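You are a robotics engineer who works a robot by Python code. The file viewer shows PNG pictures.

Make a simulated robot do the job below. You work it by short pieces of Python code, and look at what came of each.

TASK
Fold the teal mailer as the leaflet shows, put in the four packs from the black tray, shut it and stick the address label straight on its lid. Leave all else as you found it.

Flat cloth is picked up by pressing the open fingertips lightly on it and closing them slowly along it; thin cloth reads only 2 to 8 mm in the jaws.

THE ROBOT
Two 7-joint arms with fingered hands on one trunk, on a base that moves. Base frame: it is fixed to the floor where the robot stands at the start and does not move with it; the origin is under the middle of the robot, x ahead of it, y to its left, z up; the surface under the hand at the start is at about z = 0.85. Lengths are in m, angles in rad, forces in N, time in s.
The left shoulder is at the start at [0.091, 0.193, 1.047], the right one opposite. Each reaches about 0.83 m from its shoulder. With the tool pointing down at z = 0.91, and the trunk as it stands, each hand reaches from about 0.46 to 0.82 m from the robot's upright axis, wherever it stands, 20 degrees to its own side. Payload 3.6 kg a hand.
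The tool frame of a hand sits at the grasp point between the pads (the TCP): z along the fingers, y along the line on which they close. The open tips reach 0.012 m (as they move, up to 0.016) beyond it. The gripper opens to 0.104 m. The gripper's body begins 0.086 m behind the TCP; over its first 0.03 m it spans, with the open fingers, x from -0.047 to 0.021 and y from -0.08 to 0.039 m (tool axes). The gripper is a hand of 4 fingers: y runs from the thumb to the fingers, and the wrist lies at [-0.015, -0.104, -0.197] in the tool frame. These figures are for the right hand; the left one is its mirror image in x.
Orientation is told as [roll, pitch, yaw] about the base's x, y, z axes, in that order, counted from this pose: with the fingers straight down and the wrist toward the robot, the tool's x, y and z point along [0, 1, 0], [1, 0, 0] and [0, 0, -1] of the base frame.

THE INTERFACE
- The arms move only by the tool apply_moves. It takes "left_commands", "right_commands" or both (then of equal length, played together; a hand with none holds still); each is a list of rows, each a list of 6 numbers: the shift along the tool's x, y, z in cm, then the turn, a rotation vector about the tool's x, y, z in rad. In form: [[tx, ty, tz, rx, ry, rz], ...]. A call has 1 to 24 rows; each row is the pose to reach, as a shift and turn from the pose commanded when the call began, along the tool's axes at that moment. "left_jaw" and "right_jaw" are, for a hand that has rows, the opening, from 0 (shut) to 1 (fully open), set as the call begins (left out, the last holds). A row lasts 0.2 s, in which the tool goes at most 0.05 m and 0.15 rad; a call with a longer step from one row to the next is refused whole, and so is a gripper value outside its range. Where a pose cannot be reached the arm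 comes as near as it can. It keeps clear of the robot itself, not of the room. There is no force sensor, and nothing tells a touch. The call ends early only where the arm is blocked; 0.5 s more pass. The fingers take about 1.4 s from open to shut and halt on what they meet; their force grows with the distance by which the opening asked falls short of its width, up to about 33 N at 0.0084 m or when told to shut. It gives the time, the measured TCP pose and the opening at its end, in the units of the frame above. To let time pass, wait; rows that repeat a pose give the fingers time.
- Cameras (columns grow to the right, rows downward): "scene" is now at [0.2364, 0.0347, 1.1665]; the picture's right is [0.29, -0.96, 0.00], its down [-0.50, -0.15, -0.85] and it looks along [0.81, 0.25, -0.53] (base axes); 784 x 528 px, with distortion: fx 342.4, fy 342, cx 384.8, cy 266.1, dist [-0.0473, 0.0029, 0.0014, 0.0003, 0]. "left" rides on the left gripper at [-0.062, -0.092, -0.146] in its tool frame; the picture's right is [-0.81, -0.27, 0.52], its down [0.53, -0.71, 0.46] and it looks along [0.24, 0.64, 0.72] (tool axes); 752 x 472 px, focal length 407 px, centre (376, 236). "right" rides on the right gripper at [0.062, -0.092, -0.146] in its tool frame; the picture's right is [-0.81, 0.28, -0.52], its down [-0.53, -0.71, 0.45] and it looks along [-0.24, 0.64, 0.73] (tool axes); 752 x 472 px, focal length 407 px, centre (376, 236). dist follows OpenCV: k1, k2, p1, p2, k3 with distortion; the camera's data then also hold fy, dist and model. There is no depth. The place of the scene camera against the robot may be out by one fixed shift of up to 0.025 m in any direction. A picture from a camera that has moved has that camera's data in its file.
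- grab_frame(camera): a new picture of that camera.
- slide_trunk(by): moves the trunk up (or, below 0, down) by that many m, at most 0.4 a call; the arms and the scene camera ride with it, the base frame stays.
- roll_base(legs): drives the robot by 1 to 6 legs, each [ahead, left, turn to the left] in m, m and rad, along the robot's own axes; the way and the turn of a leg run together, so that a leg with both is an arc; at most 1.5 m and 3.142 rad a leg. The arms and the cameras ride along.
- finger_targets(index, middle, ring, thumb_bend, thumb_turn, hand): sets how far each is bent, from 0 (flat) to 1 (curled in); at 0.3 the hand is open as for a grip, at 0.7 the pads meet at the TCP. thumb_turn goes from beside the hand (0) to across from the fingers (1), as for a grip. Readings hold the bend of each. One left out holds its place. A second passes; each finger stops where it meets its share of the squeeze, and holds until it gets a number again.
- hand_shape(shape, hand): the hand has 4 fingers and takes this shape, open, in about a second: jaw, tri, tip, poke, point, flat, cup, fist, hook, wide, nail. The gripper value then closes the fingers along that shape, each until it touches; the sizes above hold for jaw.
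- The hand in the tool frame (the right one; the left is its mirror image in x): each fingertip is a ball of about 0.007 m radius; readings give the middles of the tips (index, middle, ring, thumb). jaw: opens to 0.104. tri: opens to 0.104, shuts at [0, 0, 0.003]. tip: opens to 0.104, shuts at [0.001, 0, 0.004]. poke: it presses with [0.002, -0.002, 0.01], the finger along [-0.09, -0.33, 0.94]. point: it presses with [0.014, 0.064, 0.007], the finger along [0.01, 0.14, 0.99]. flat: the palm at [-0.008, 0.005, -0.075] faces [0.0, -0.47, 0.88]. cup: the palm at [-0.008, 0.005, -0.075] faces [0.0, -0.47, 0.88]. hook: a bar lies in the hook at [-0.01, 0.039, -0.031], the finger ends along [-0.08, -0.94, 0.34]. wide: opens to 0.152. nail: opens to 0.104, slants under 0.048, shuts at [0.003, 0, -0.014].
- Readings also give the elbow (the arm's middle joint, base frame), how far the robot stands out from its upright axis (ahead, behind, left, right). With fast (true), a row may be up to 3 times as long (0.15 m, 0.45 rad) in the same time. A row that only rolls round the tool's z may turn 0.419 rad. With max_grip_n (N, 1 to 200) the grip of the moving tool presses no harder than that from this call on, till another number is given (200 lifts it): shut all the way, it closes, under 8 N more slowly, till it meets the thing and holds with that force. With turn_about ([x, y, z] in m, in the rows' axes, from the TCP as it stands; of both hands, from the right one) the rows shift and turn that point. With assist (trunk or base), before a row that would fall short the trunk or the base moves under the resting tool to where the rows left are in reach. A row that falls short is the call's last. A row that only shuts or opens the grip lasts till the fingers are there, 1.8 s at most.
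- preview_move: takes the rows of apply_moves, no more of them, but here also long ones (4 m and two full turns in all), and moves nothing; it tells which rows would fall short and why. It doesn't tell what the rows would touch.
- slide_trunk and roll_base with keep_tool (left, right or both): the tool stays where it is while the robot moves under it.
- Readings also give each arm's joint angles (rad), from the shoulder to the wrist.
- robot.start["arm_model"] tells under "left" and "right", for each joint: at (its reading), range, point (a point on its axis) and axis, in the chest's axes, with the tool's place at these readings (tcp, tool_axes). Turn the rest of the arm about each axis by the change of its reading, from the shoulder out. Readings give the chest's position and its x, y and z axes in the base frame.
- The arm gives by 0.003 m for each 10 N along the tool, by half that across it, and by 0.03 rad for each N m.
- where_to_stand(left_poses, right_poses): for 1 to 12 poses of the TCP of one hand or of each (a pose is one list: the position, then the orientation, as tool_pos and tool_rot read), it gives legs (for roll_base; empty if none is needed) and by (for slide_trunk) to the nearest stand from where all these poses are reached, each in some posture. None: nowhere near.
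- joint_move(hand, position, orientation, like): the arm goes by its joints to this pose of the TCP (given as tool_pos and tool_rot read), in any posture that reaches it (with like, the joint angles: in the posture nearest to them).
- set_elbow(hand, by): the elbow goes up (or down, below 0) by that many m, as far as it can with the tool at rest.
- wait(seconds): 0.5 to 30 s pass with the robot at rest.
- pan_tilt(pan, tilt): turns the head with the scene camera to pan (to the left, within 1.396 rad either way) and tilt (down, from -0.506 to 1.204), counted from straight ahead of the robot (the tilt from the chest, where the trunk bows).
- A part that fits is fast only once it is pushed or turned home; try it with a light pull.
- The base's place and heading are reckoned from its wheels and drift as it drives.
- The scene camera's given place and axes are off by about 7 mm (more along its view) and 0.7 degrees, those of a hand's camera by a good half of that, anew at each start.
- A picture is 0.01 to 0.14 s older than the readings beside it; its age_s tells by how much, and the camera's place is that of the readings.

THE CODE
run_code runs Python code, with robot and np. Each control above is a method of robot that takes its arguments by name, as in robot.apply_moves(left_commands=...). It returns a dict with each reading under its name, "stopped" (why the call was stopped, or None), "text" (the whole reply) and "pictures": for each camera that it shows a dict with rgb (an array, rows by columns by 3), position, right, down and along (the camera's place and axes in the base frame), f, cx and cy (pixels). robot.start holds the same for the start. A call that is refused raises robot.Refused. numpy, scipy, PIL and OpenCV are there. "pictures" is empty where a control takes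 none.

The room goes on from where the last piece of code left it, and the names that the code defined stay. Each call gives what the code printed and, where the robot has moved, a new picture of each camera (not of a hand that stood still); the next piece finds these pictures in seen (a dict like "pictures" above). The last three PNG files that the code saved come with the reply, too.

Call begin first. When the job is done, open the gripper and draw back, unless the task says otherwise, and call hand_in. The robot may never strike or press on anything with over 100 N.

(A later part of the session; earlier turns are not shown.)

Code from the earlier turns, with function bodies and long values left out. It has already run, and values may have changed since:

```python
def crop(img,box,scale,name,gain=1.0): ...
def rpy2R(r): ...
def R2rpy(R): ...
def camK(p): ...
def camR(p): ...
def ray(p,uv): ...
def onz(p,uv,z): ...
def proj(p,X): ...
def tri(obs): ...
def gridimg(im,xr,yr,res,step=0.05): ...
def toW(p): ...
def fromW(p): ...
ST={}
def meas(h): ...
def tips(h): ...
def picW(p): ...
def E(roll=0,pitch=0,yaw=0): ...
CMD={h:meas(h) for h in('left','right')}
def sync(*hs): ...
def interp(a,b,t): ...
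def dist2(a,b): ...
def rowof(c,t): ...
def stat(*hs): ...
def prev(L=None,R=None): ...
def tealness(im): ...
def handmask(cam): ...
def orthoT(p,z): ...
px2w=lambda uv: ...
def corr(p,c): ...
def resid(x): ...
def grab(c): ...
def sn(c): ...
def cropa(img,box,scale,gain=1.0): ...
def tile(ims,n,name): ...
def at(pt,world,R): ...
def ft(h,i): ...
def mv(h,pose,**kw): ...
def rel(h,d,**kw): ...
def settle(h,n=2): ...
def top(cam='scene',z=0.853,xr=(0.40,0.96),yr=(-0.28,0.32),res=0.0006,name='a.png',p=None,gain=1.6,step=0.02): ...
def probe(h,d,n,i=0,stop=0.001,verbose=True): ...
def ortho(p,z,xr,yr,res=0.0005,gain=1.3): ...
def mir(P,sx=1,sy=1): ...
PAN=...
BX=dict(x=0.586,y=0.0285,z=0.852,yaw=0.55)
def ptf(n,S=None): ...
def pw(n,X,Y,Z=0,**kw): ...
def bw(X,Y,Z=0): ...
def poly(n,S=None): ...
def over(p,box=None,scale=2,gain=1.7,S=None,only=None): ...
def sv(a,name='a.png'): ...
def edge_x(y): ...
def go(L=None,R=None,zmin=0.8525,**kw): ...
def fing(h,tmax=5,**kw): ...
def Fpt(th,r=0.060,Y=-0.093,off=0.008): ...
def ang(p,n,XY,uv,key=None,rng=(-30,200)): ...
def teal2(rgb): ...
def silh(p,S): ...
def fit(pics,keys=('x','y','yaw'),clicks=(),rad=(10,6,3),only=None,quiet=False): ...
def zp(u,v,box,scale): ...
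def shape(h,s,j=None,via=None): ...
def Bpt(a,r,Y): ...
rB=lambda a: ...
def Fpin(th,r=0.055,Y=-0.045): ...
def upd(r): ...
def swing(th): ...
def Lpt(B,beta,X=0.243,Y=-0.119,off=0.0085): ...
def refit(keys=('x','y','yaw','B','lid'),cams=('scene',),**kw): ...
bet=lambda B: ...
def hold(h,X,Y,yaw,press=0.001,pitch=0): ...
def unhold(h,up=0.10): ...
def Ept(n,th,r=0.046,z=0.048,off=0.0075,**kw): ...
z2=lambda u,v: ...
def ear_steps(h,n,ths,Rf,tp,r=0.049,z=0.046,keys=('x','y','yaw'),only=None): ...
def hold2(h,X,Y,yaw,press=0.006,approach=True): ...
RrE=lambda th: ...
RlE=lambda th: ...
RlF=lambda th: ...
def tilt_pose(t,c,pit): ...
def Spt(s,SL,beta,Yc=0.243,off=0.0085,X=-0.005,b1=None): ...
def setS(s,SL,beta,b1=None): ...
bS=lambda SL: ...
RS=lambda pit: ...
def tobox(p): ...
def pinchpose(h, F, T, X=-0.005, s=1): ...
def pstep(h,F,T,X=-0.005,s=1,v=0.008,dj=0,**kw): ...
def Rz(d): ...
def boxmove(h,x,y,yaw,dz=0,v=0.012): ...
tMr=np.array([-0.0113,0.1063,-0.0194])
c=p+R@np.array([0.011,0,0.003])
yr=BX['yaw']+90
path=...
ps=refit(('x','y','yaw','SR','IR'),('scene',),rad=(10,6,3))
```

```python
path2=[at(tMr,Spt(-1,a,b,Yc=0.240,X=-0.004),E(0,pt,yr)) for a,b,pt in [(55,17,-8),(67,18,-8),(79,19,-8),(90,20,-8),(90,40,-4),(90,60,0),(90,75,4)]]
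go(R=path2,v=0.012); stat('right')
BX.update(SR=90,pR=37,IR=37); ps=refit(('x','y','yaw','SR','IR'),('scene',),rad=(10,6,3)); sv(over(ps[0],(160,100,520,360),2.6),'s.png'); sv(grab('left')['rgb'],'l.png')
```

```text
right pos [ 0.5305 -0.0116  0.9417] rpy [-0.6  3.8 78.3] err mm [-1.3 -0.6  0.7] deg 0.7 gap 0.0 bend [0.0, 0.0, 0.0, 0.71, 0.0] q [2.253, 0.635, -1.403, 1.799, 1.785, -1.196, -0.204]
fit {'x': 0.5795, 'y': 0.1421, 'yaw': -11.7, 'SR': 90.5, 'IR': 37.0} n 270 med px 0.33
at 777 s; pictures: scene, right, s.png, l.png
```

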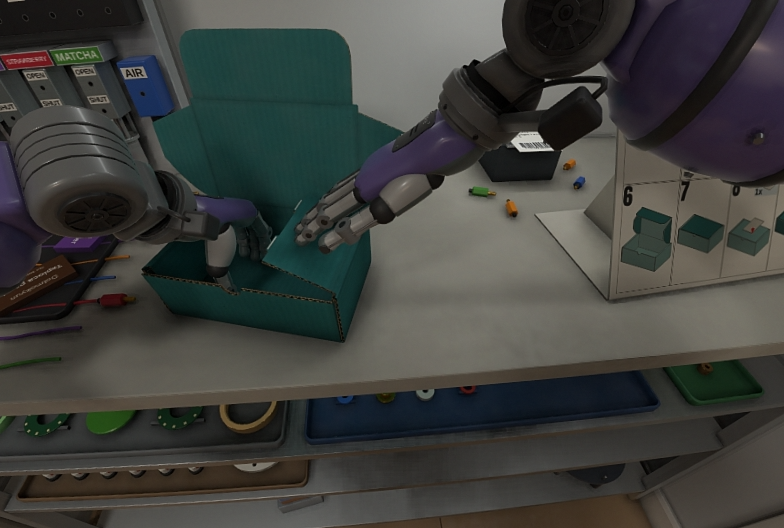

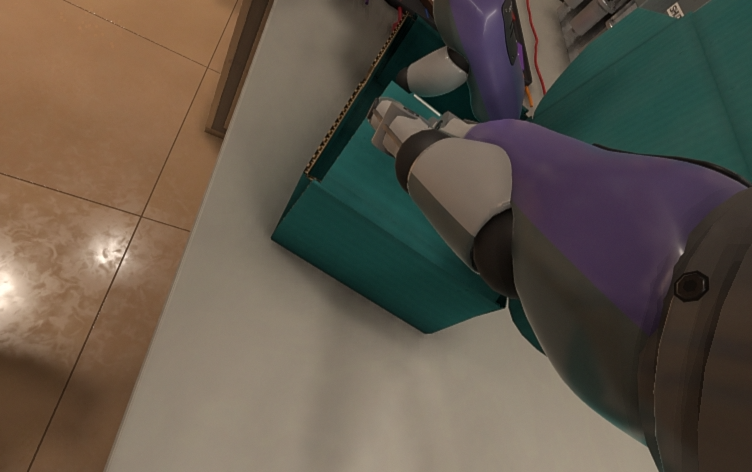

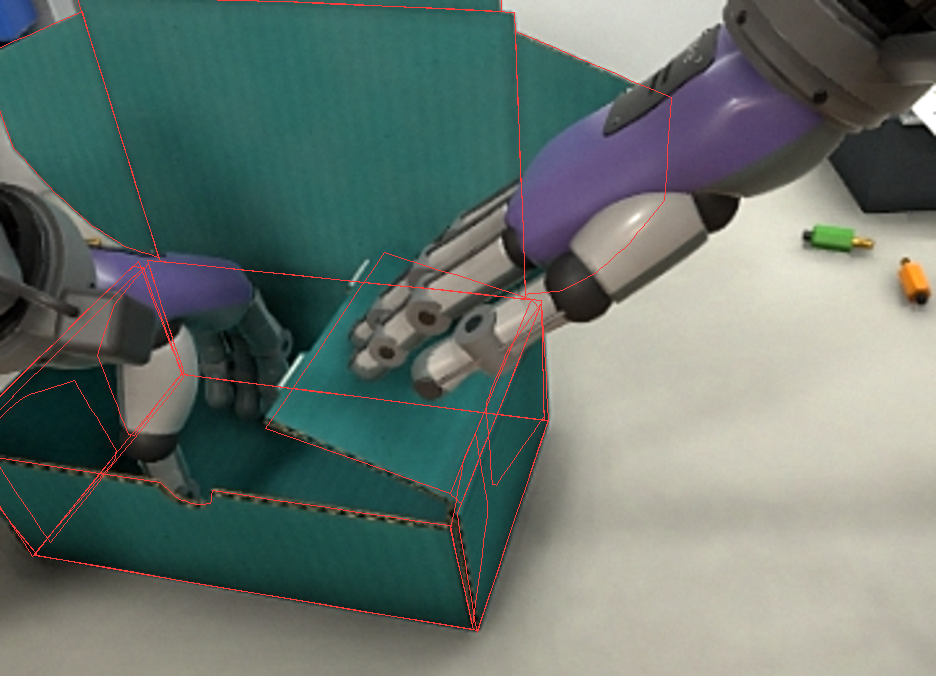

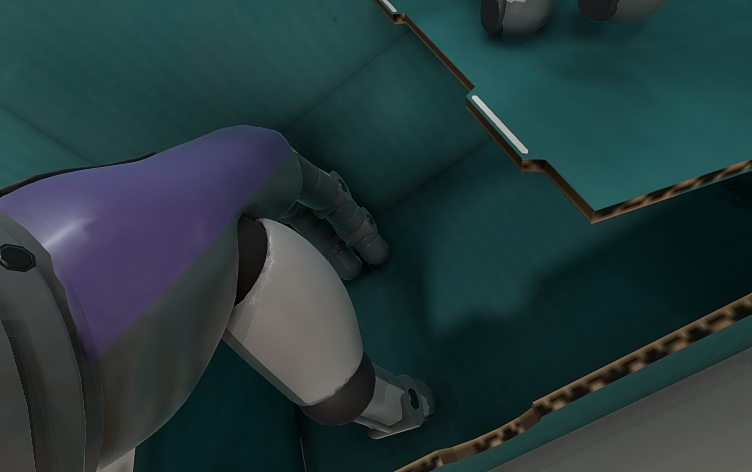

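```python
yr=BX['yaw']+90
go(R=[at(tMr,Spt(-1,90,b,Yc=0.240,X=-0.002),E(0,pt,yr)) for b,pt in [(90,8),(103,11)]],v=0.008)
fing('right',thumb_turn=1,thumb_bend=0.3)
for b,pit in [(0.07,10),(0.14,9),(0.21,7),(0.28,4)]:
    fing('right',index=b,middle=b,ring=b)
    t=ft('right',1)
    mv('right',at(t,Spt(-1,90,103,Yc=0.236,X=-0.002),E(0,pit,yr)))
    print('  ',tobox(tips('right')).round(4).tolist())
shape('right','jaw')
stat('right'); sv(grab('left')['rgb'],'l.png')
```

```text
right [0.0, 0.0, 0.0, 0.31, 0.99] [[0.0124, 0.0954, -0.0243], [-0.0103, 0.1056, -0.0191], [-0.0322, 0.0983, -0.0236], [-0.0001, -0.0594, 0.0019]]
right [0.06, 0.03, 0.07, 0.31, 0.99] [[0.0096, 0.089, -0.0169], [-0.01, 0.1022, -0.0151], [-0.0323, 0.0895, -0.0168], [-0.0001, -0.0594, 0.0019]]
   [[-0.0235, -0.0661, 0.0787], [-0.0034, -0.0544, 0.0753], [0.0192, -0.0648, 0.0793], [-0.0118, -0.215, 0.0862]]
right [0.15, 0.08, 0.14, 0.33, 1.0] [[0.0091, 0.0805, -0.0093], [-0.0122, 0.0943, -0.0101], [-0.0304, 0.082, -0.0096], [-0.0001, -0.0599, 0.0022]]
   [[-0.0226, -0.0692, 0.0749], [-0.0033, -0.0526, 0.073], [0.0161, -0.0647, 0.0771], [-0.0139, -0.2068, 0.0874]]
right [0.2, 0.13, 0.21, 0.33, 0.99] [[0.0076, 0.0721, -0.0042], [-0.011, 0.0869, -0.004], [-0.0288, 0.0719, -0.0043], [-0.0001, -0.0599, 0.0022]]
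   [[-0.0241, -0.07, 0.0742], [-0.0036, -0.0567, 0.0711], [0.0144, -0.0679, 0.0764], [-0.0141, -0.1996, 0.0861]]
right [0.28, 0.2, 0.28, 0.34, 0.98] [[0.0063, 0.0612, 0.002], [-0.0107, 0.0749, 0.0015], [-0.0283, 0.0628, -0.0012], [-0.0001, -0.0599, 0.0022]]
   [[-0.0207, -0.0667, 0.0771], [-0.0029, -0.0576, 0.0742], [0.014, -0.0657, 0.0787], [-0.0131, -0.1885, 0.0845]]
right jaw [0.3, 0.31, 0.3, 0.34, 0.97] [[0.0062, 0.0578, 0.0034], [-0.0115, 0.0586, 0.0033], [-0.0272, 0.0588, 0.0], [-0.0001, -0.0599, 0.0022]]
right pos [0.5407 0.02   0.9351] rpy [-0.2  3.7 78.7] err mm [-0.7 -0.3  1.2] deg 0.5 gap 0.0973 bend [0.3, 0.31, 0.3, 0.34, 0.97] q [2.224, 0.536, -1.414, 1.723, 1.747, -1.173, -0.192]
at 799 s; pictures: scene, right, l.png
```

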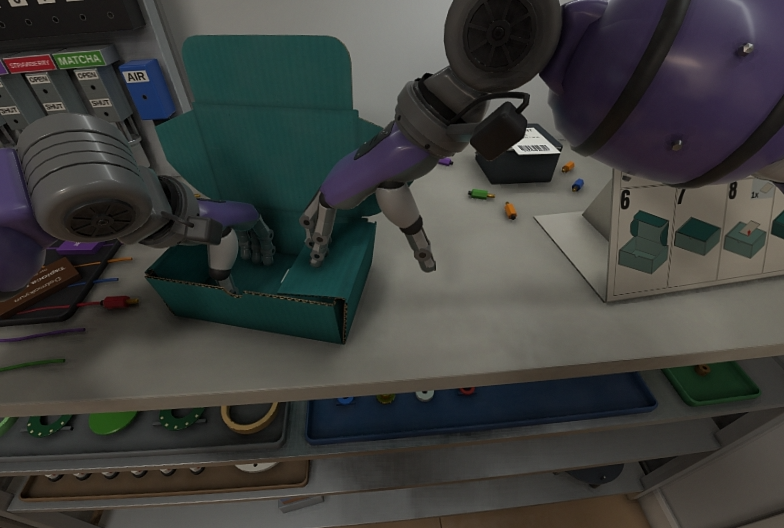

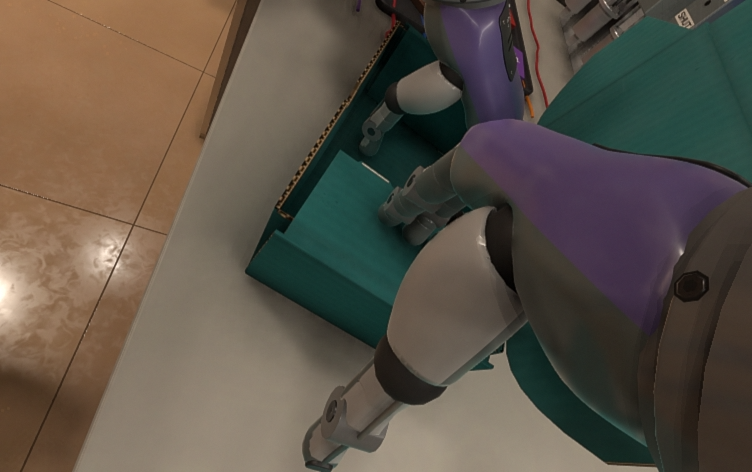

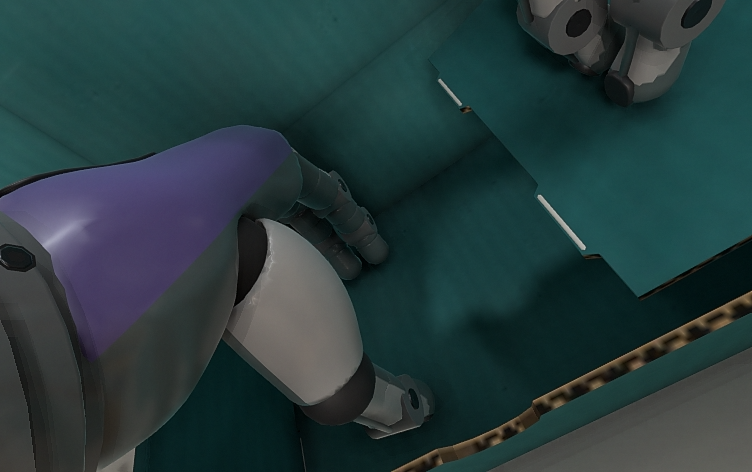

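```python
def ps_(F,T,**kw):
    pstep('right',F,T,X=0.0,s=-1,**kw); e=(meas('right')[0]-CMD['right'][0])*1000; print('lag',e.round(1)); return np.linalg.norm(e)
for F,T in [((0.066,0.072),(0.165,0.070)),((0.062,0.072),(0.140,0.062)),((0.058,0.071),(0.122,0.059)),((0.055,0.068),(0.115,0.058)),((0.056,0.060),(0.115,0.055)),((0.058,0.052),(0.115,0.051)),((0.062,0.045),(0.1155,0.046))]:
    if ps_(F,T)>5.5: break
sv(grab('left')['rgb'],'l.png')
```

```text
o 0.81 gap  [[-0.0181, -0.066, 0.0734], [-0.001, -0.0651, 0.0742], [0.016, -0.0652, 0.0765], [-0.0107, -0.1655, 0.0704]]
lag [-0.4  0.3  1.8]
o 0.61 gap  [[-0.0186, -0.0666, 0.0718], [-0.0014, -0.0629, 0.073], [0.0141, -0.0626, 0.0773], [-0.0133, -0.1302, 0.0645]]
lag [-1.2  0.2  1.9]
o 0.48 gap  [[-0.0188, -0.0595, 0.0696], [-0.0018, -0.0589, 0.0707], [0.0141, -0.0579, 0.0747], [-0.0108, -0.1232, 0.0591]]
lag [-1.6  0.   0.2]
o 0.44 gap  [[-0.0191, -0.0583, 0.0672], [-0.0021, -0.0568, 0.0678], [0.0146, -0.0559, 0.0704], [-0.0124, -0.1129, 0.0589]]
lag [-1.9 -1.1  0.2]
o 0.43 gap  [[-0.018, -0.0542, 0.0615], [-0.0016, -0.0547, 0.062], [0.0153, -0.0534, 0.0653], [-0.0117, -0.1144, 0.0575]]
lag [-0.6  1.9  2.6]
o 0.40 gap  [[-0.019, -0.0595, 0.0512], [-0.0017, -0.0596, 0.0522], [0.0147, -0.0593, 0.0543], [-0.0116, -0.1148, 0.0508]]
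lag [-1.8 -0.7  0.1]
o 0.37 gap  [[-0.0181, -0.0631, 0.0439], [-0.0011, -0.0617, 0.045], [0.015, -0.0645, 0.0472], [-0.0116, -0.1142, 0.0472]]
lag [-0.8  0.2 -0.3]
at 805 s; pictures: scene, right, l.png
```

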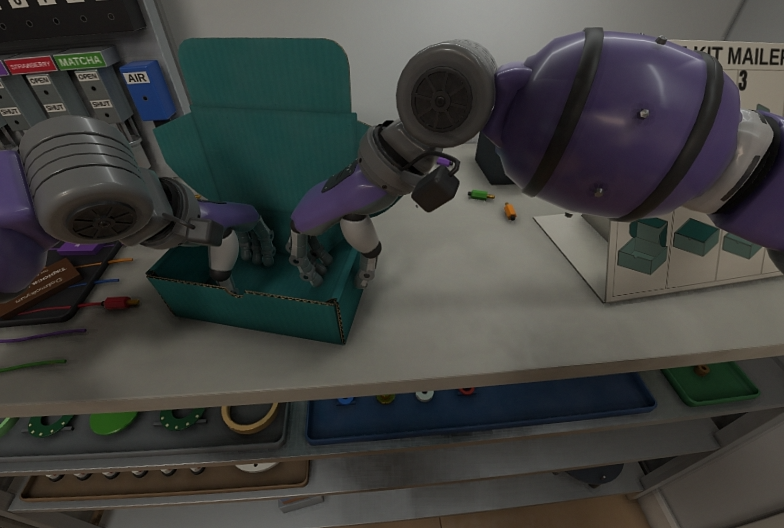

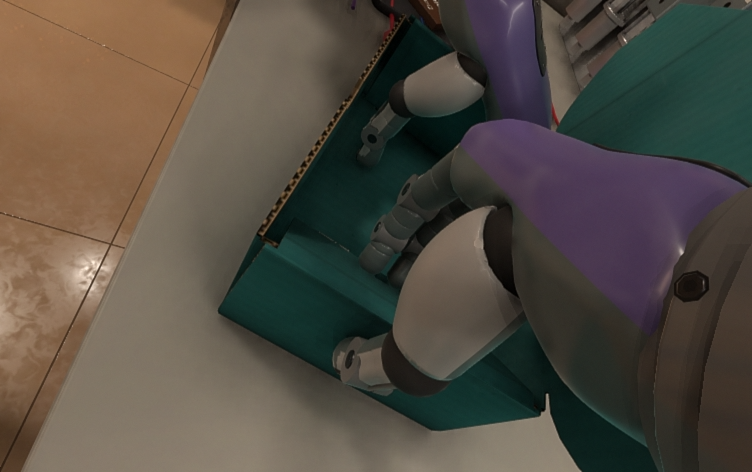

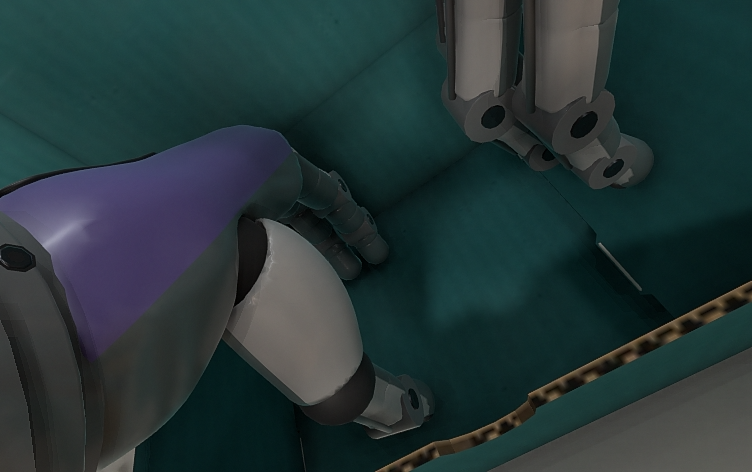

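```python
for F,T in [((0.068,0.038),(0.116,0.040)),((0.074,0.033),(0.116,0.034)),((0.080,0.031),(0.116,0.031)),((0.086,0.031),(0.116,0.031))]:
    if ps_(F,T,max_grip_n=200)>6: break
sv(grab('left')['rgb'],'l0.png')
ps_((0.093,0.032),(0.1155,0.032),dj=-0.1,hold=5); print(ST['right_finger_gap'])
sv(cropa(grab('left')['rgb'],(452,60,752,400),3,2.4),'l.png')
```

```text
o 0.32 gap  [[-0.0194, -0.0696, 0.04], [-0.0018, -0.0683, 0.0384], [0.0129, -0.0714, 0.0417], [-0.0132, -0.1132, 0.0428]]
lag [-2.4  0.9  1.5]
o 0.26 gap  [[-0.0186, -0.0797, 0.0349], [-0.0012, -0.0763, 0.0366], [0.0142, -0.0785, 0.0385], [-0.0121, -0.1122, 0.0376]]
lag [-1.5 -1.8  1.7]
o 0.20 gap  [[-0.0177, -0.0813, 0.0351], [-0.0009, -0.081, 0.0355], [0.0157, -0.0819, 0.0373], [-0.0117, -0.1128, 0.0364]]
lag [-0.5 -0.8  3.7]
o 0.14 gap  [[-0.0167, -0.0832, 0.0361], [-0.0026, -0.0833, 0.0367], [0.0143, -0.0831, 0.0405], [-0.0129, -0.1136, 0.0382]]
lag [-1.9  1.4  5.3]
o 0.00 gap  [[-0.0163, -0.0921, 0.0348], [-0.0013, -0.092, 0.0355], [0.014, -0.0907, 0.0381], [-0.0128, -0.1111, 0.0377]]
lag [-1.7  0.5  2.1]
0.0128
at 809 s; pictures: scene, right, l0.png, l.png
```

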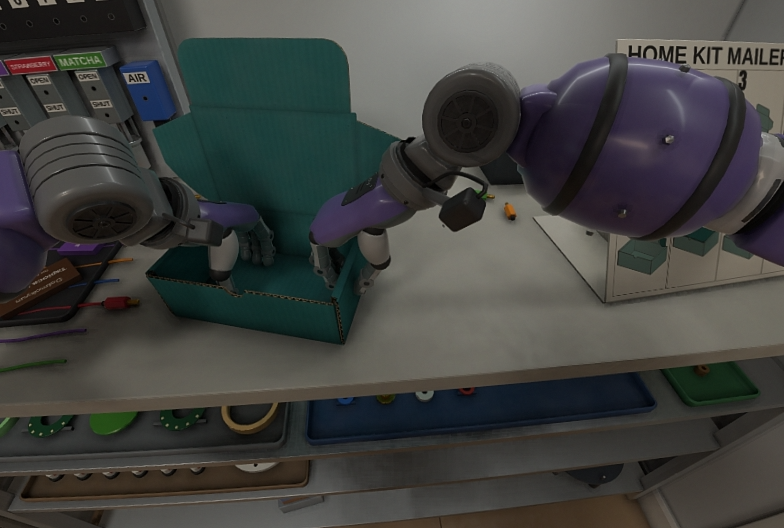

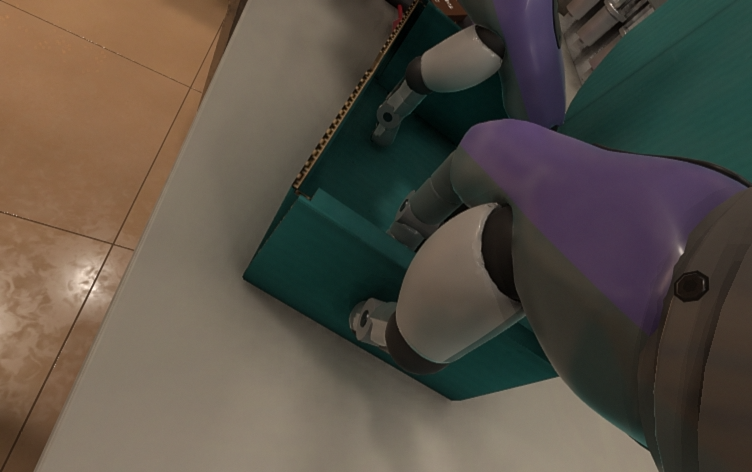

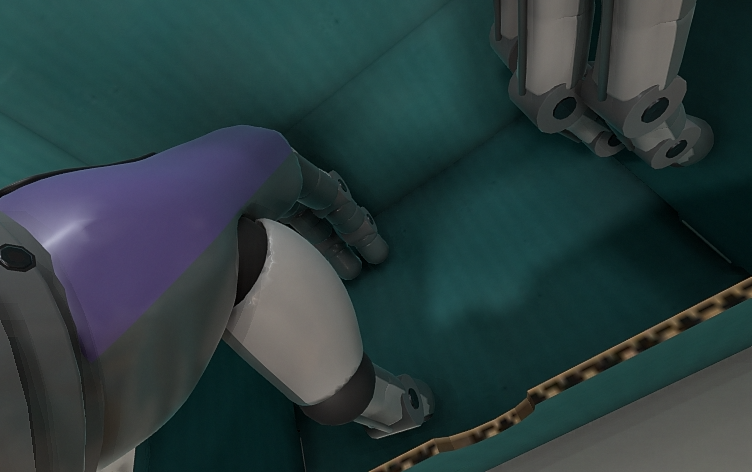

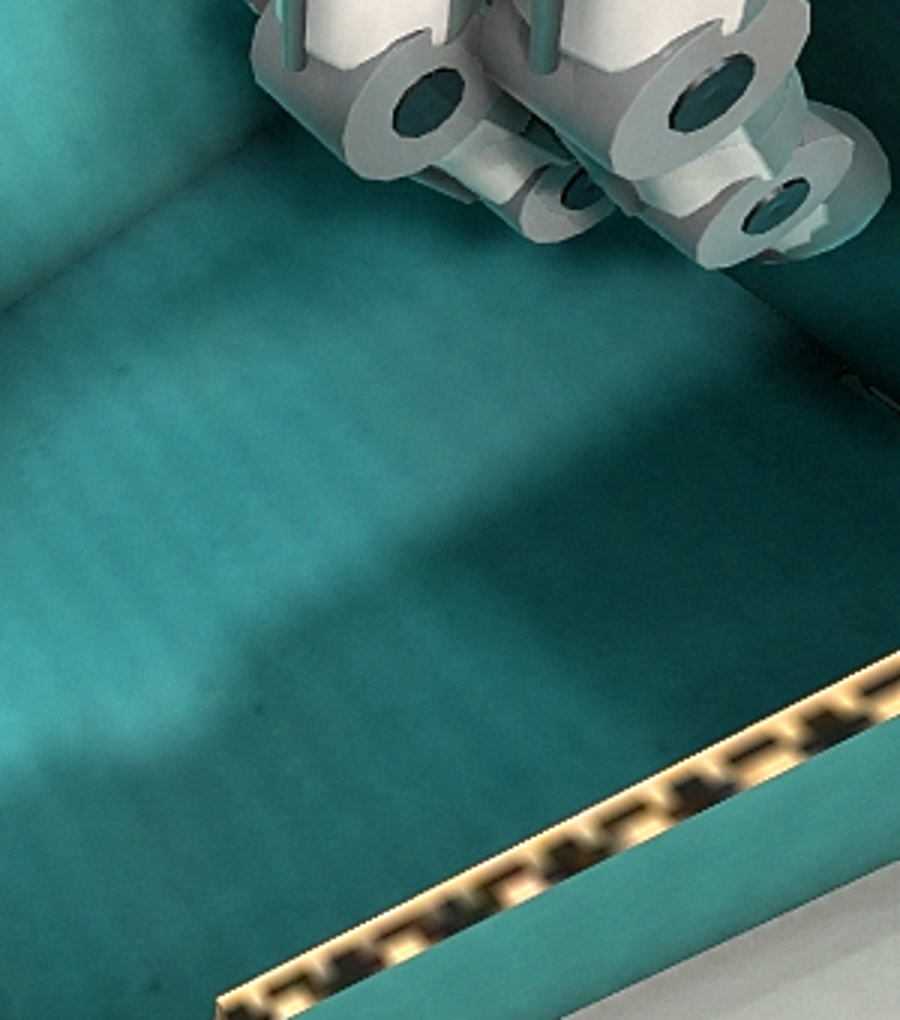

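```python
go(R=(None,None),rj=0,hold=5); print(ST['right_finger_gap'],tobox(tips('right')).round(4).tolist())
ims=[]
for o in (0.12,0.22,0.4):
    go(R=(None,None),rj=o,hold=3); print(o,ST['right_finger_gap'],tobox(tips('right')).round(4).tolist())
rel('right',[0,0,0.085],v=0.02)
sv(cropa(grab('left')['rgb'],(452,0,752,300),3,2.4),'l.png')
```

```text
0.0124 [[-0.0177, -0.0924, 0.0341], [-0.0014, -0.0914, 0.0356], [0.0147, -0.0922, 0.0377], [-0.0128, -0.1111, 0.0367]]
0.12 0.013 [[-0.0187, -0.0923, 0.0311], [-0.001, -0.0917, 0.0318], [0.015, -0.0917, 0.0349], [-0.0113, -0.1142, 0.0339]]
0.22 0.0236 [[-0.0185, -0.0867, 0.0297], [-0.0006, -0.0864, 0.0308], [0.0148, -0.0863, 0.0342], [-0.012, -0.1248, 0.0318]]
0.4 0.0408 [[-0.0185, -0.0783, 0.0301], [-0.0014, -0.0775, 0.0298], [0.0155, -0.0761, 0.0345], [-0.0116, -0.1343, 0.0316]]
at 816 s; pictures: scene, right, l.png
```

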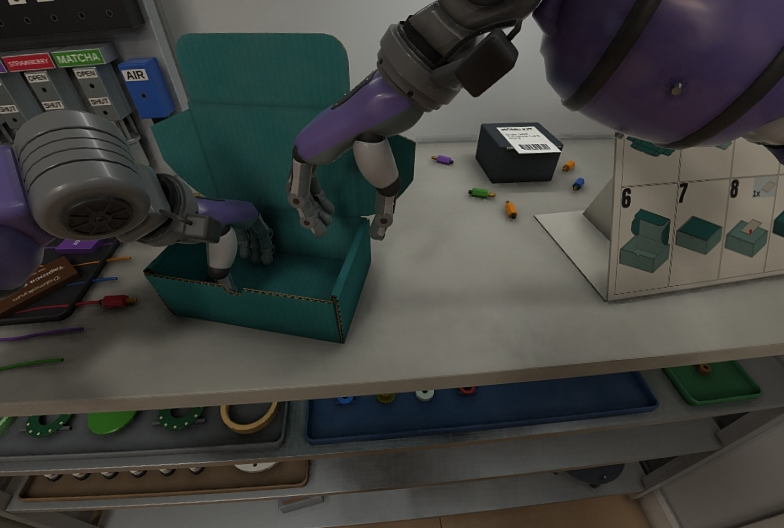

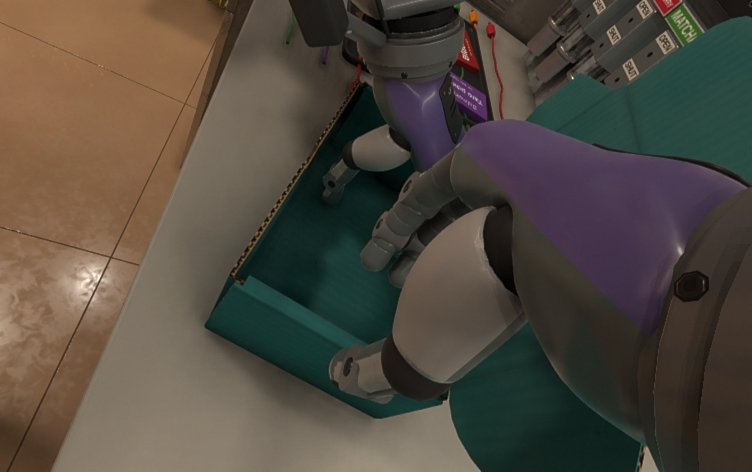

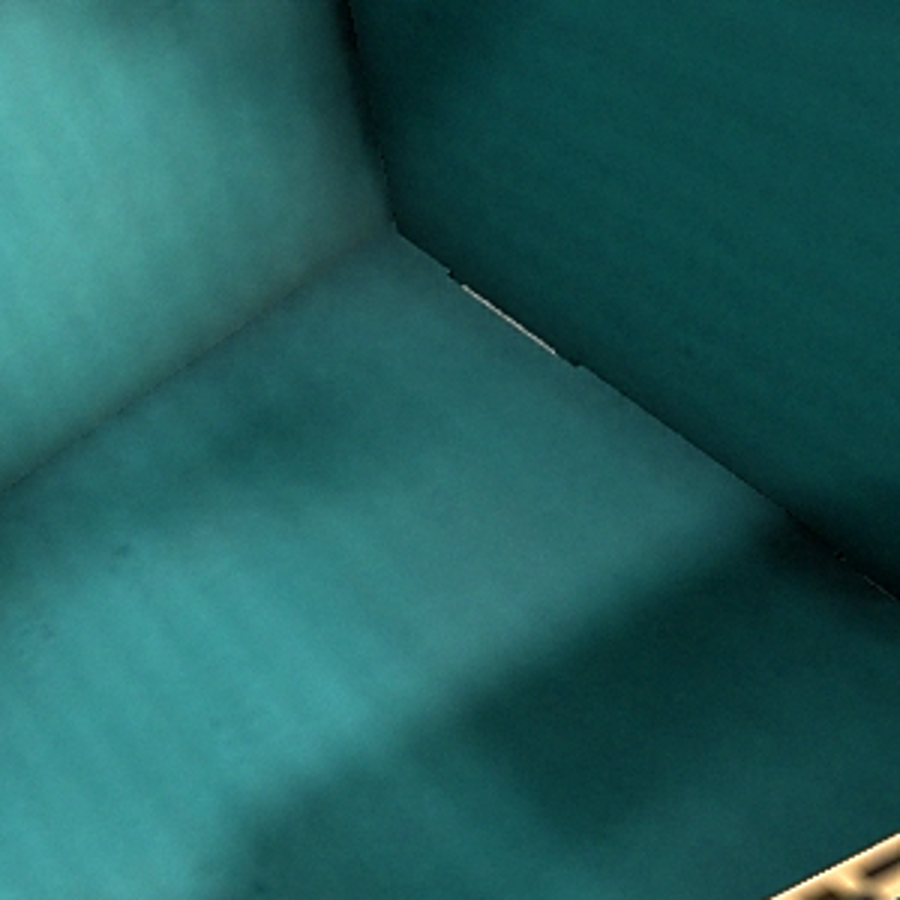

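```python
unhold('left',0.12)
mv('right',(np.array([0.47,-0.06,1.0]),E(0,0,40)))
mv('left',(np.array([0.50,0.34,1.02]),E(0,0,-12)))
mv('right',(np.array([0.46,-0.12,0.93]),E(0,0,0)))
BX.update(SR=90,pR=90,IR=90,eFL=90,eFR=90,eBL=90,eBR=90)
ps=refit(('x','y','yaw','B','F','lid'),('scene',)); sv(over(ps[0],(100,0,460,360),2.6),'s.png')
sv(cropa(ps[0]['rgb'],(600,100,784,300),5,1.3),'leaf.png')
```

```text
fit {'x': 0.5799, 'y': 0.143, 'yaw': -11.8, 'B': 87.0, 'F': 85.7, 'lid': 2.0} n 339 med px 0.32
at 824 s; pictures: scene, right, left, s.png, leaf.png
```

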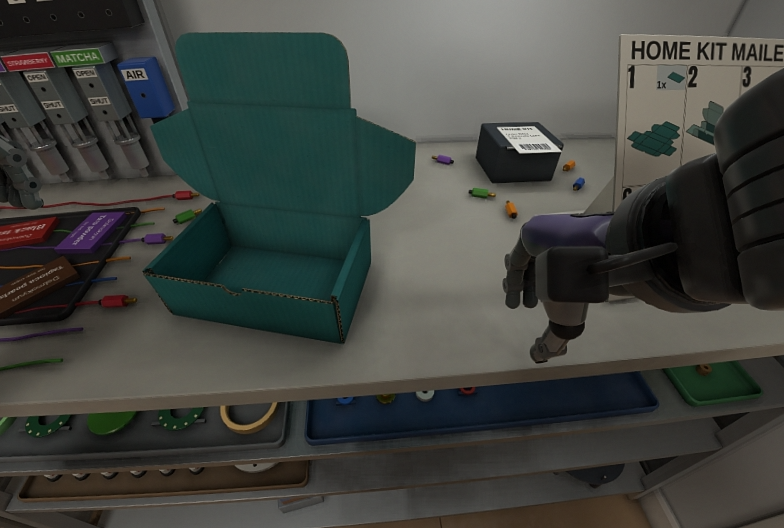

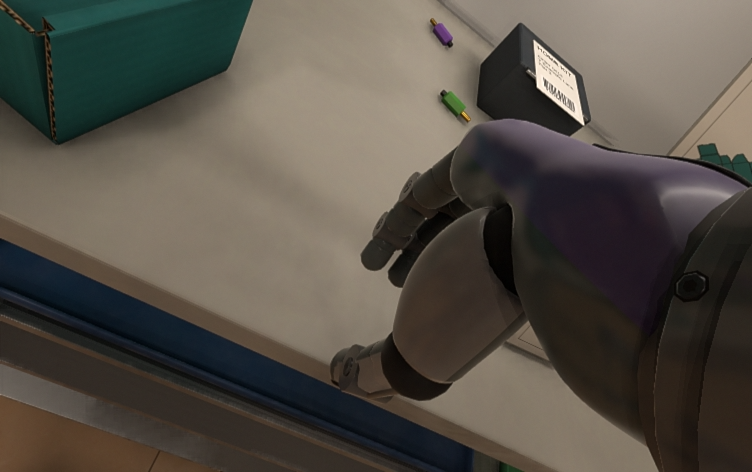

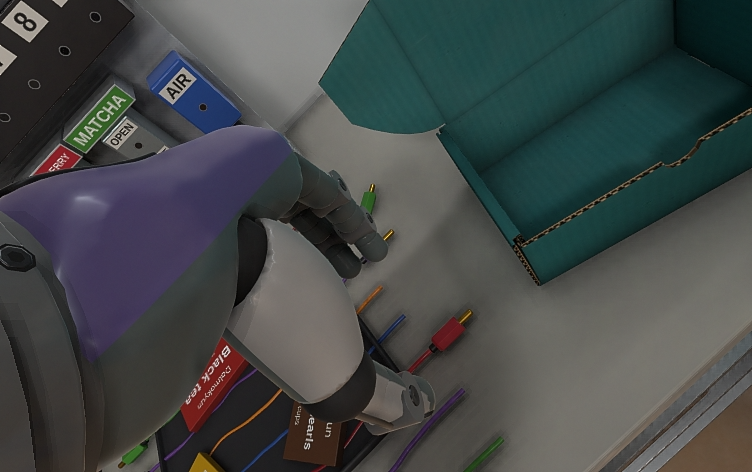

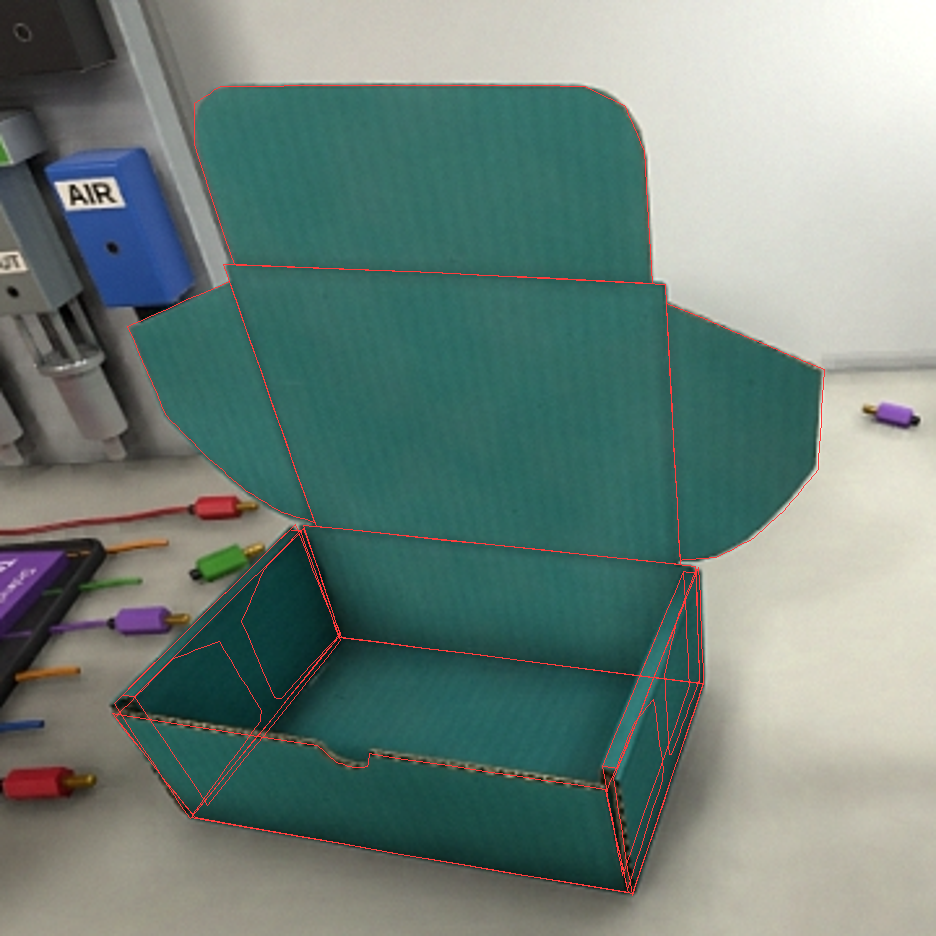

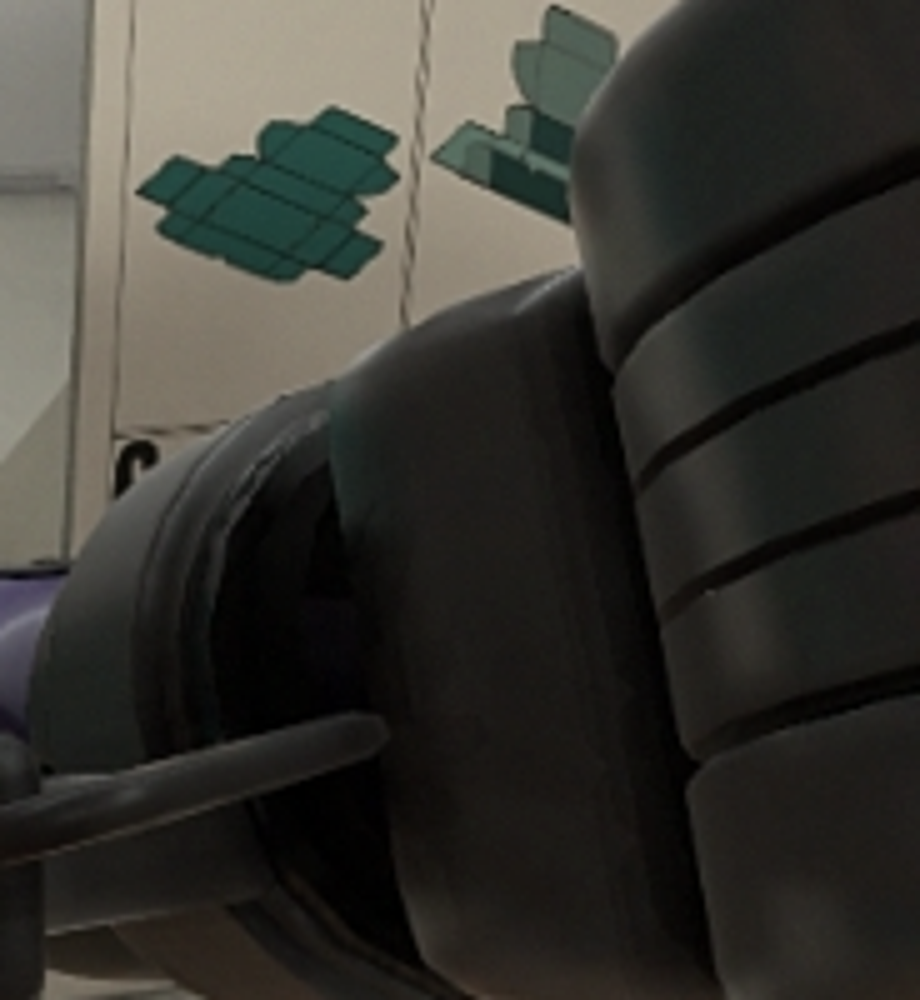

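```python
for k in ('lid','dL','dR','T','F'): print(k,PAN[k])
mv('left',(np.array([0.54,0.20,1.0]),E(0,0,-12)))
hold2('left',-0.003,0.04,0,press=0.005)
mv('right',(np.array([0.47,-0.06,1.0]),E(0,-10,10)))
shape('right','point')
tP=np.array(ST['right_fingertips'][0])
path=[at(tP,pw('lid',0.1394+0.108,-0.06,o,lid=a),E(0,pt,y)) for a,o,pt,y in [(2,0.04,-28,12),(2,0.0085,-28,12),(-15,0.0085,-24,12),(-30,0.0085,-20,12),(-45,0.0085,-15,12),(-62,0.0085,-10,12)]]
print([p[0] for p in path]); prev(R=path)
```

```text
lid ('B', (0.1394, 0), (0, -1), [(0.1394, -0.0972), (0.1394, 0.0972), (0.269, 0.0972), (0.269, -0.0972)])
dL ('lid', (0, 0.0972), (1, 0), [(0.142, 0.0972), (0.146, 0.115), (0.157, 0.131), (0.174, 0.146), (0.196, 0.1605), (0.24, 0.1605), (0.262, 0.0972)])
dR ('lid', (0, -0.0972), (-1, 0), [(0.142, -0.0972), (0.146, -0.115), (0.157, -0.131), (0.174, -0.146), (0.196, -0.1605), (0.24, -0.1605), (0.262, -0.0972)])
T ('lid', (0.269, 0), (0, -1), [(0.269, -0.092), (0.269, 0.092), (0.315, 0.092), (0.329, 0.086), (0.3345, 0.072), (0.3345, -0.072), (0.329, -0.086), (0.315, -0.092)])
F ('base', (-0.067, 0), (0, 1), [(-0.067, -0.1048), (-0.067, 0.1048), (-0.14, 0.1048), (-0.14, 0.011), (-0.131, 0.007), (-0.129, 0), (-0.131, -0.007), (-0.14, -0.011), (-0.14, -0.1048)])
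left holds, lag mm [0.4 0.1 6.1] defl [[0.0, 0.0, 0.0], [0.0, 0.0, 0.0], [0.0, 0.0, 0.0], [0.3, -1.4, 0.6]] [0.8603 0.8606 0.8648 0.8601]
right point [0.28, 1.0, 1.0, 0.99, 0.87] [[0.0149, 0.0627, -0.0013], [-0.0095, -0.0072, -0.0573], [-0.025, -0.0105, -0.0639], [0.0174, 0.031, -0.0266]]
[array([0.5491, 0.0516, 1.0024]), array([0.58  , 0.0452, 1.0018]), array([0.6093, 0.0383, 1.003 ]), array([0.6334, 0.0325, 0.9969]), array([0.6541, 0.0275, 0.9854]), array([0.6721, 0.0232, 0.9655])]
every row is in reach
right fingertips at the last pose, as now bent (base frame): [[0.778, 0.209, 0.977], [0.698, 0.191, 1.021], [0.693, 0.175, 1.026], [0.742, 0.216, 0.998]]
at 834 s; pictures: scene, right, left
```

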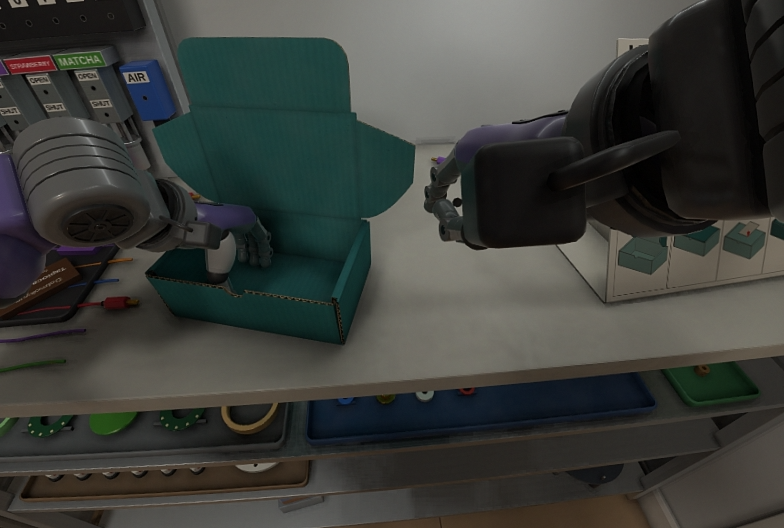

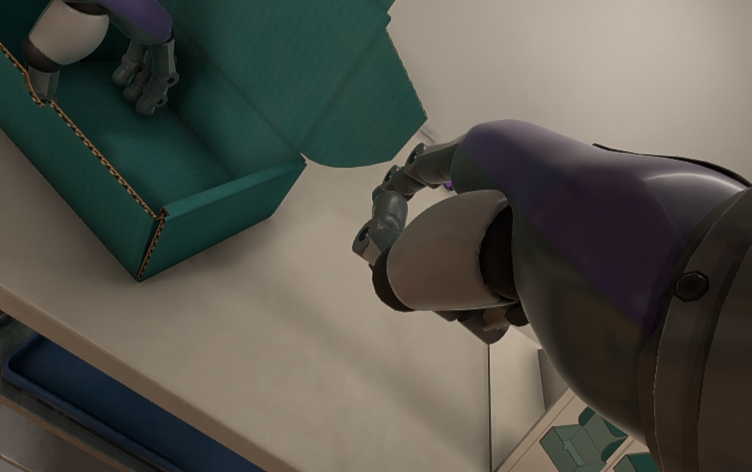

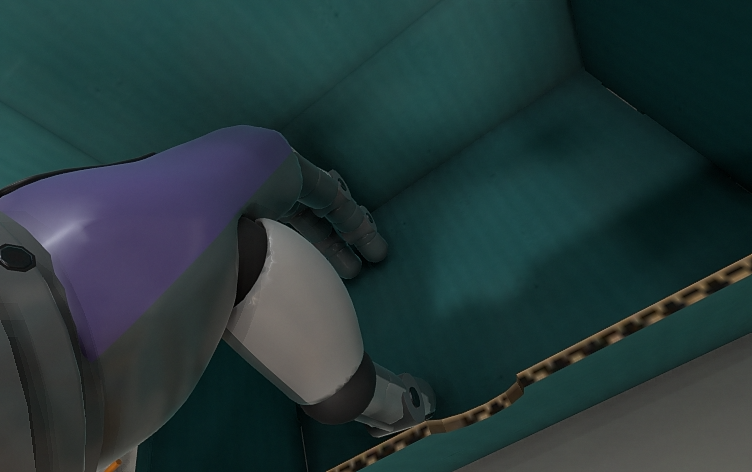

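```python
mv('right',(path[0][0]+[-0.03,-0.03,0.0],path[0][1])); mv('right',path[0]); go(R=path[1:],v=0.012); stat('right')
p1=grab('scene')
go(R=path[-2:1:-1],v=0.015); mv('right',path[0]); mv('right',(path[0][0]+[-0.04,-0.13,0.0],E(0,-28,45)))
BX['lid']=-20; ps=refit(('x','y','yaw','B','lid'),('scene','right'),rad=(16,8,4)); sv(over(ps[0],(100,0,460,360),2.4),'s.png'); sv(p1['rgb'],'mid.png')
```

```text
right pos [0.6695 0.0243 0.9656] rpy [ -0.2 -10.3  12.4] err mm [-2.7  1.1  0.1] deg 0.5 gap 0.0001 bend [0.28, 1.0, 1.0, 0.99, 0.87] q [2.372, 0.387, -1.623, 1.623, 1.023, -1.185, 1.157]
fit {'x': 0.5796, 'y': 0.142, 'yaw': -10.9, 'B': 85.4, 'lid': -33.1} n 573 med px 0.59
at 844 s; pictures: scene, right, s.png, mid.png
```

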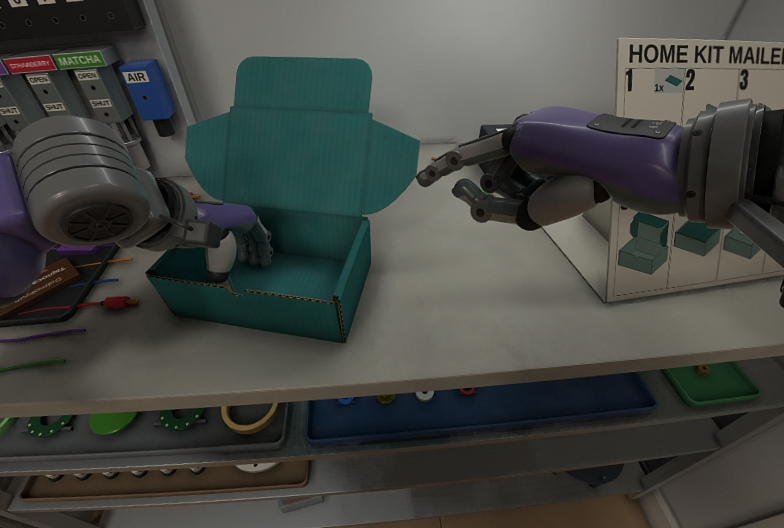

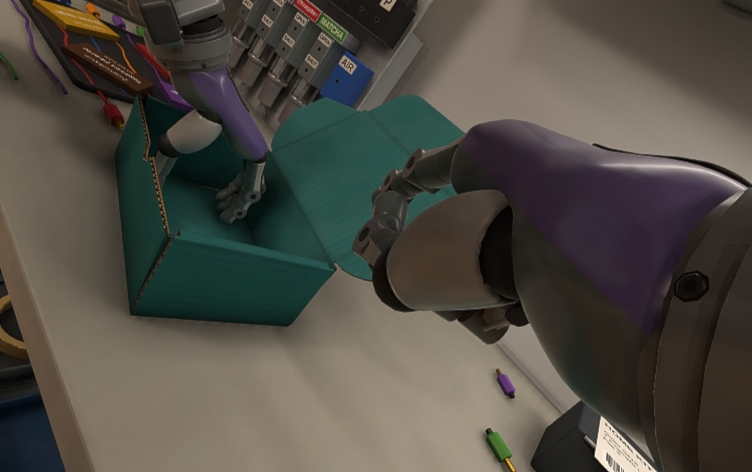

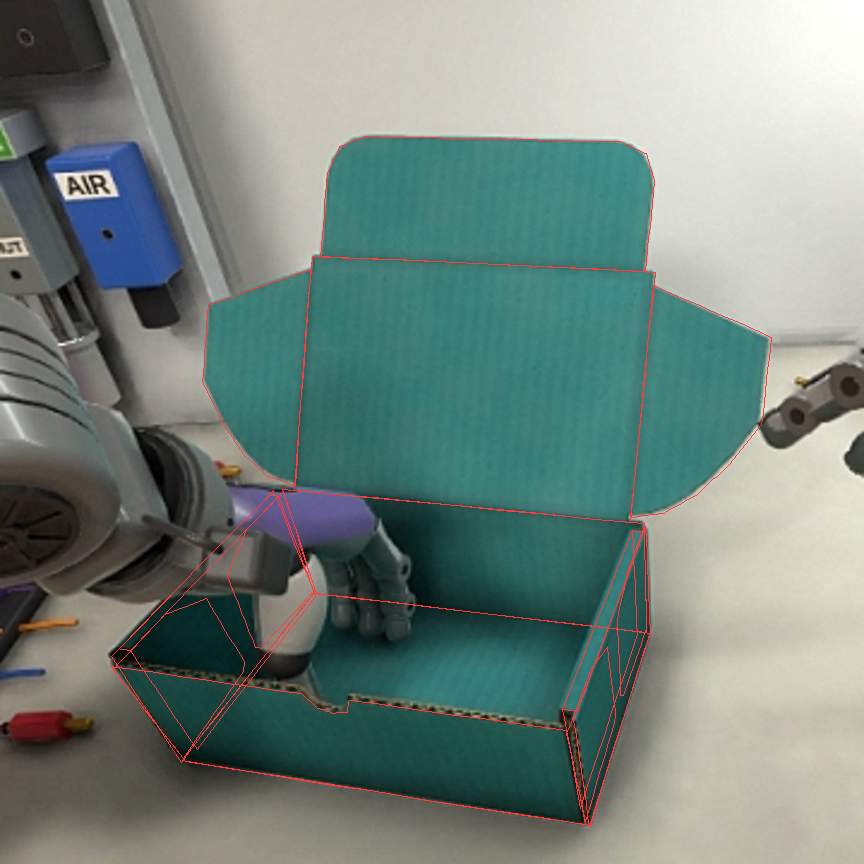

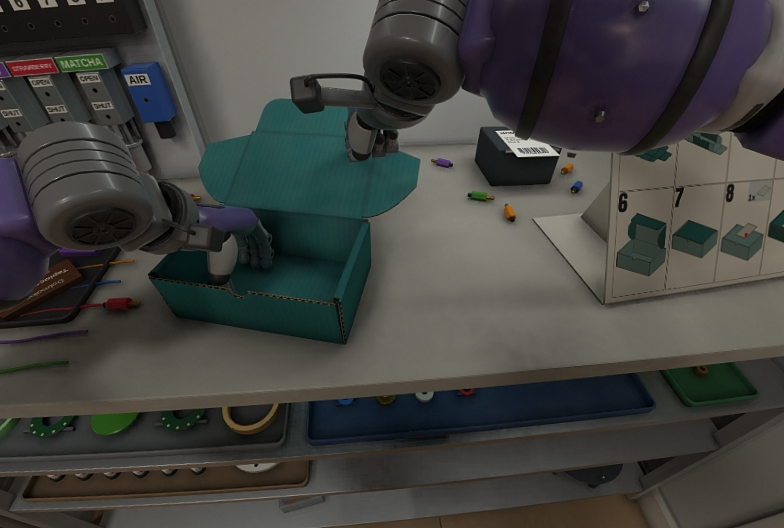

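```python
def wallpinch(h,s,X=0.0,Z=0.04,up=0.085):
    P,o=pinchpose(h,(0.092,Z),(0.116,Z),X=X,s=s); k='L' if h=='left' else 'R'; j='lj' if h=='left' else 'rj'
    go(**{k:(P[0]+[0,0,up],P[1]),j:0.35}); settle(h); mv(h,P,v=0.02); settle(h)
    go(**{k:(None,None),j:0},max_grip_n=22,hold=6); print(tobox(tips(h)).round(4).tolist())
def wallrelease(h,up=0.09):
    k='L' if h=='left' else 'R'; j='lj' if h=='left' else 'rj'
    go(**{k:(None,None),j:0.33},hold=4,max_grip_n=200); rel(h,[0,0,up],v=0.02)
shape('right','jaw',0.35)
unhold('left',0.12); mv('left',(np.array([0.52,0.27,1.0]),E(0,0,-15)))
wallpinch('right',-1)
refit(('x','y','yaw'),('scene',))
boxmove('right',0.568,0.15,-33,dz=0.001,v=0.008)
wallrelease('right')
mv('right',(np.array([0.50,-0.08,0.99]),E(0,-20,45)))
ps=refit(('x','y','yaw','B','lid'),('scene',),rad=(16,8,4)); sv(over(ps[0],(100,0,500,380),2.2),'s.png')
```

```text
right jaw [0.56, 0.56, 0.56, 0.57, 1.0] [[0.006, 0.0246, 0.0044], [-0.0111, 0.0267, 0.0038], [-0.0271, 0.0253, 0.0002], [0.0007, -0.0266, 0.0034]]
[[-0.0204, -0.0947, 0.0382], [-0.0013, -0.0975, 0.0392], [0.0153, -0.099, 0.0425], [-0.0138, -0.114, 0.0392]]
fit {'x': 0.5869, 'y': 0.1441, 'yaw': -8.4} n 85 med px 1.24
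fit {'x': 0.5712, 'y': 0.1367, 'yaw': -43.6, 'B': 86.0, 'lid': -32.6} n 356 med px 0.35
at 868 s; pictures: scene, right, left, s.png
```

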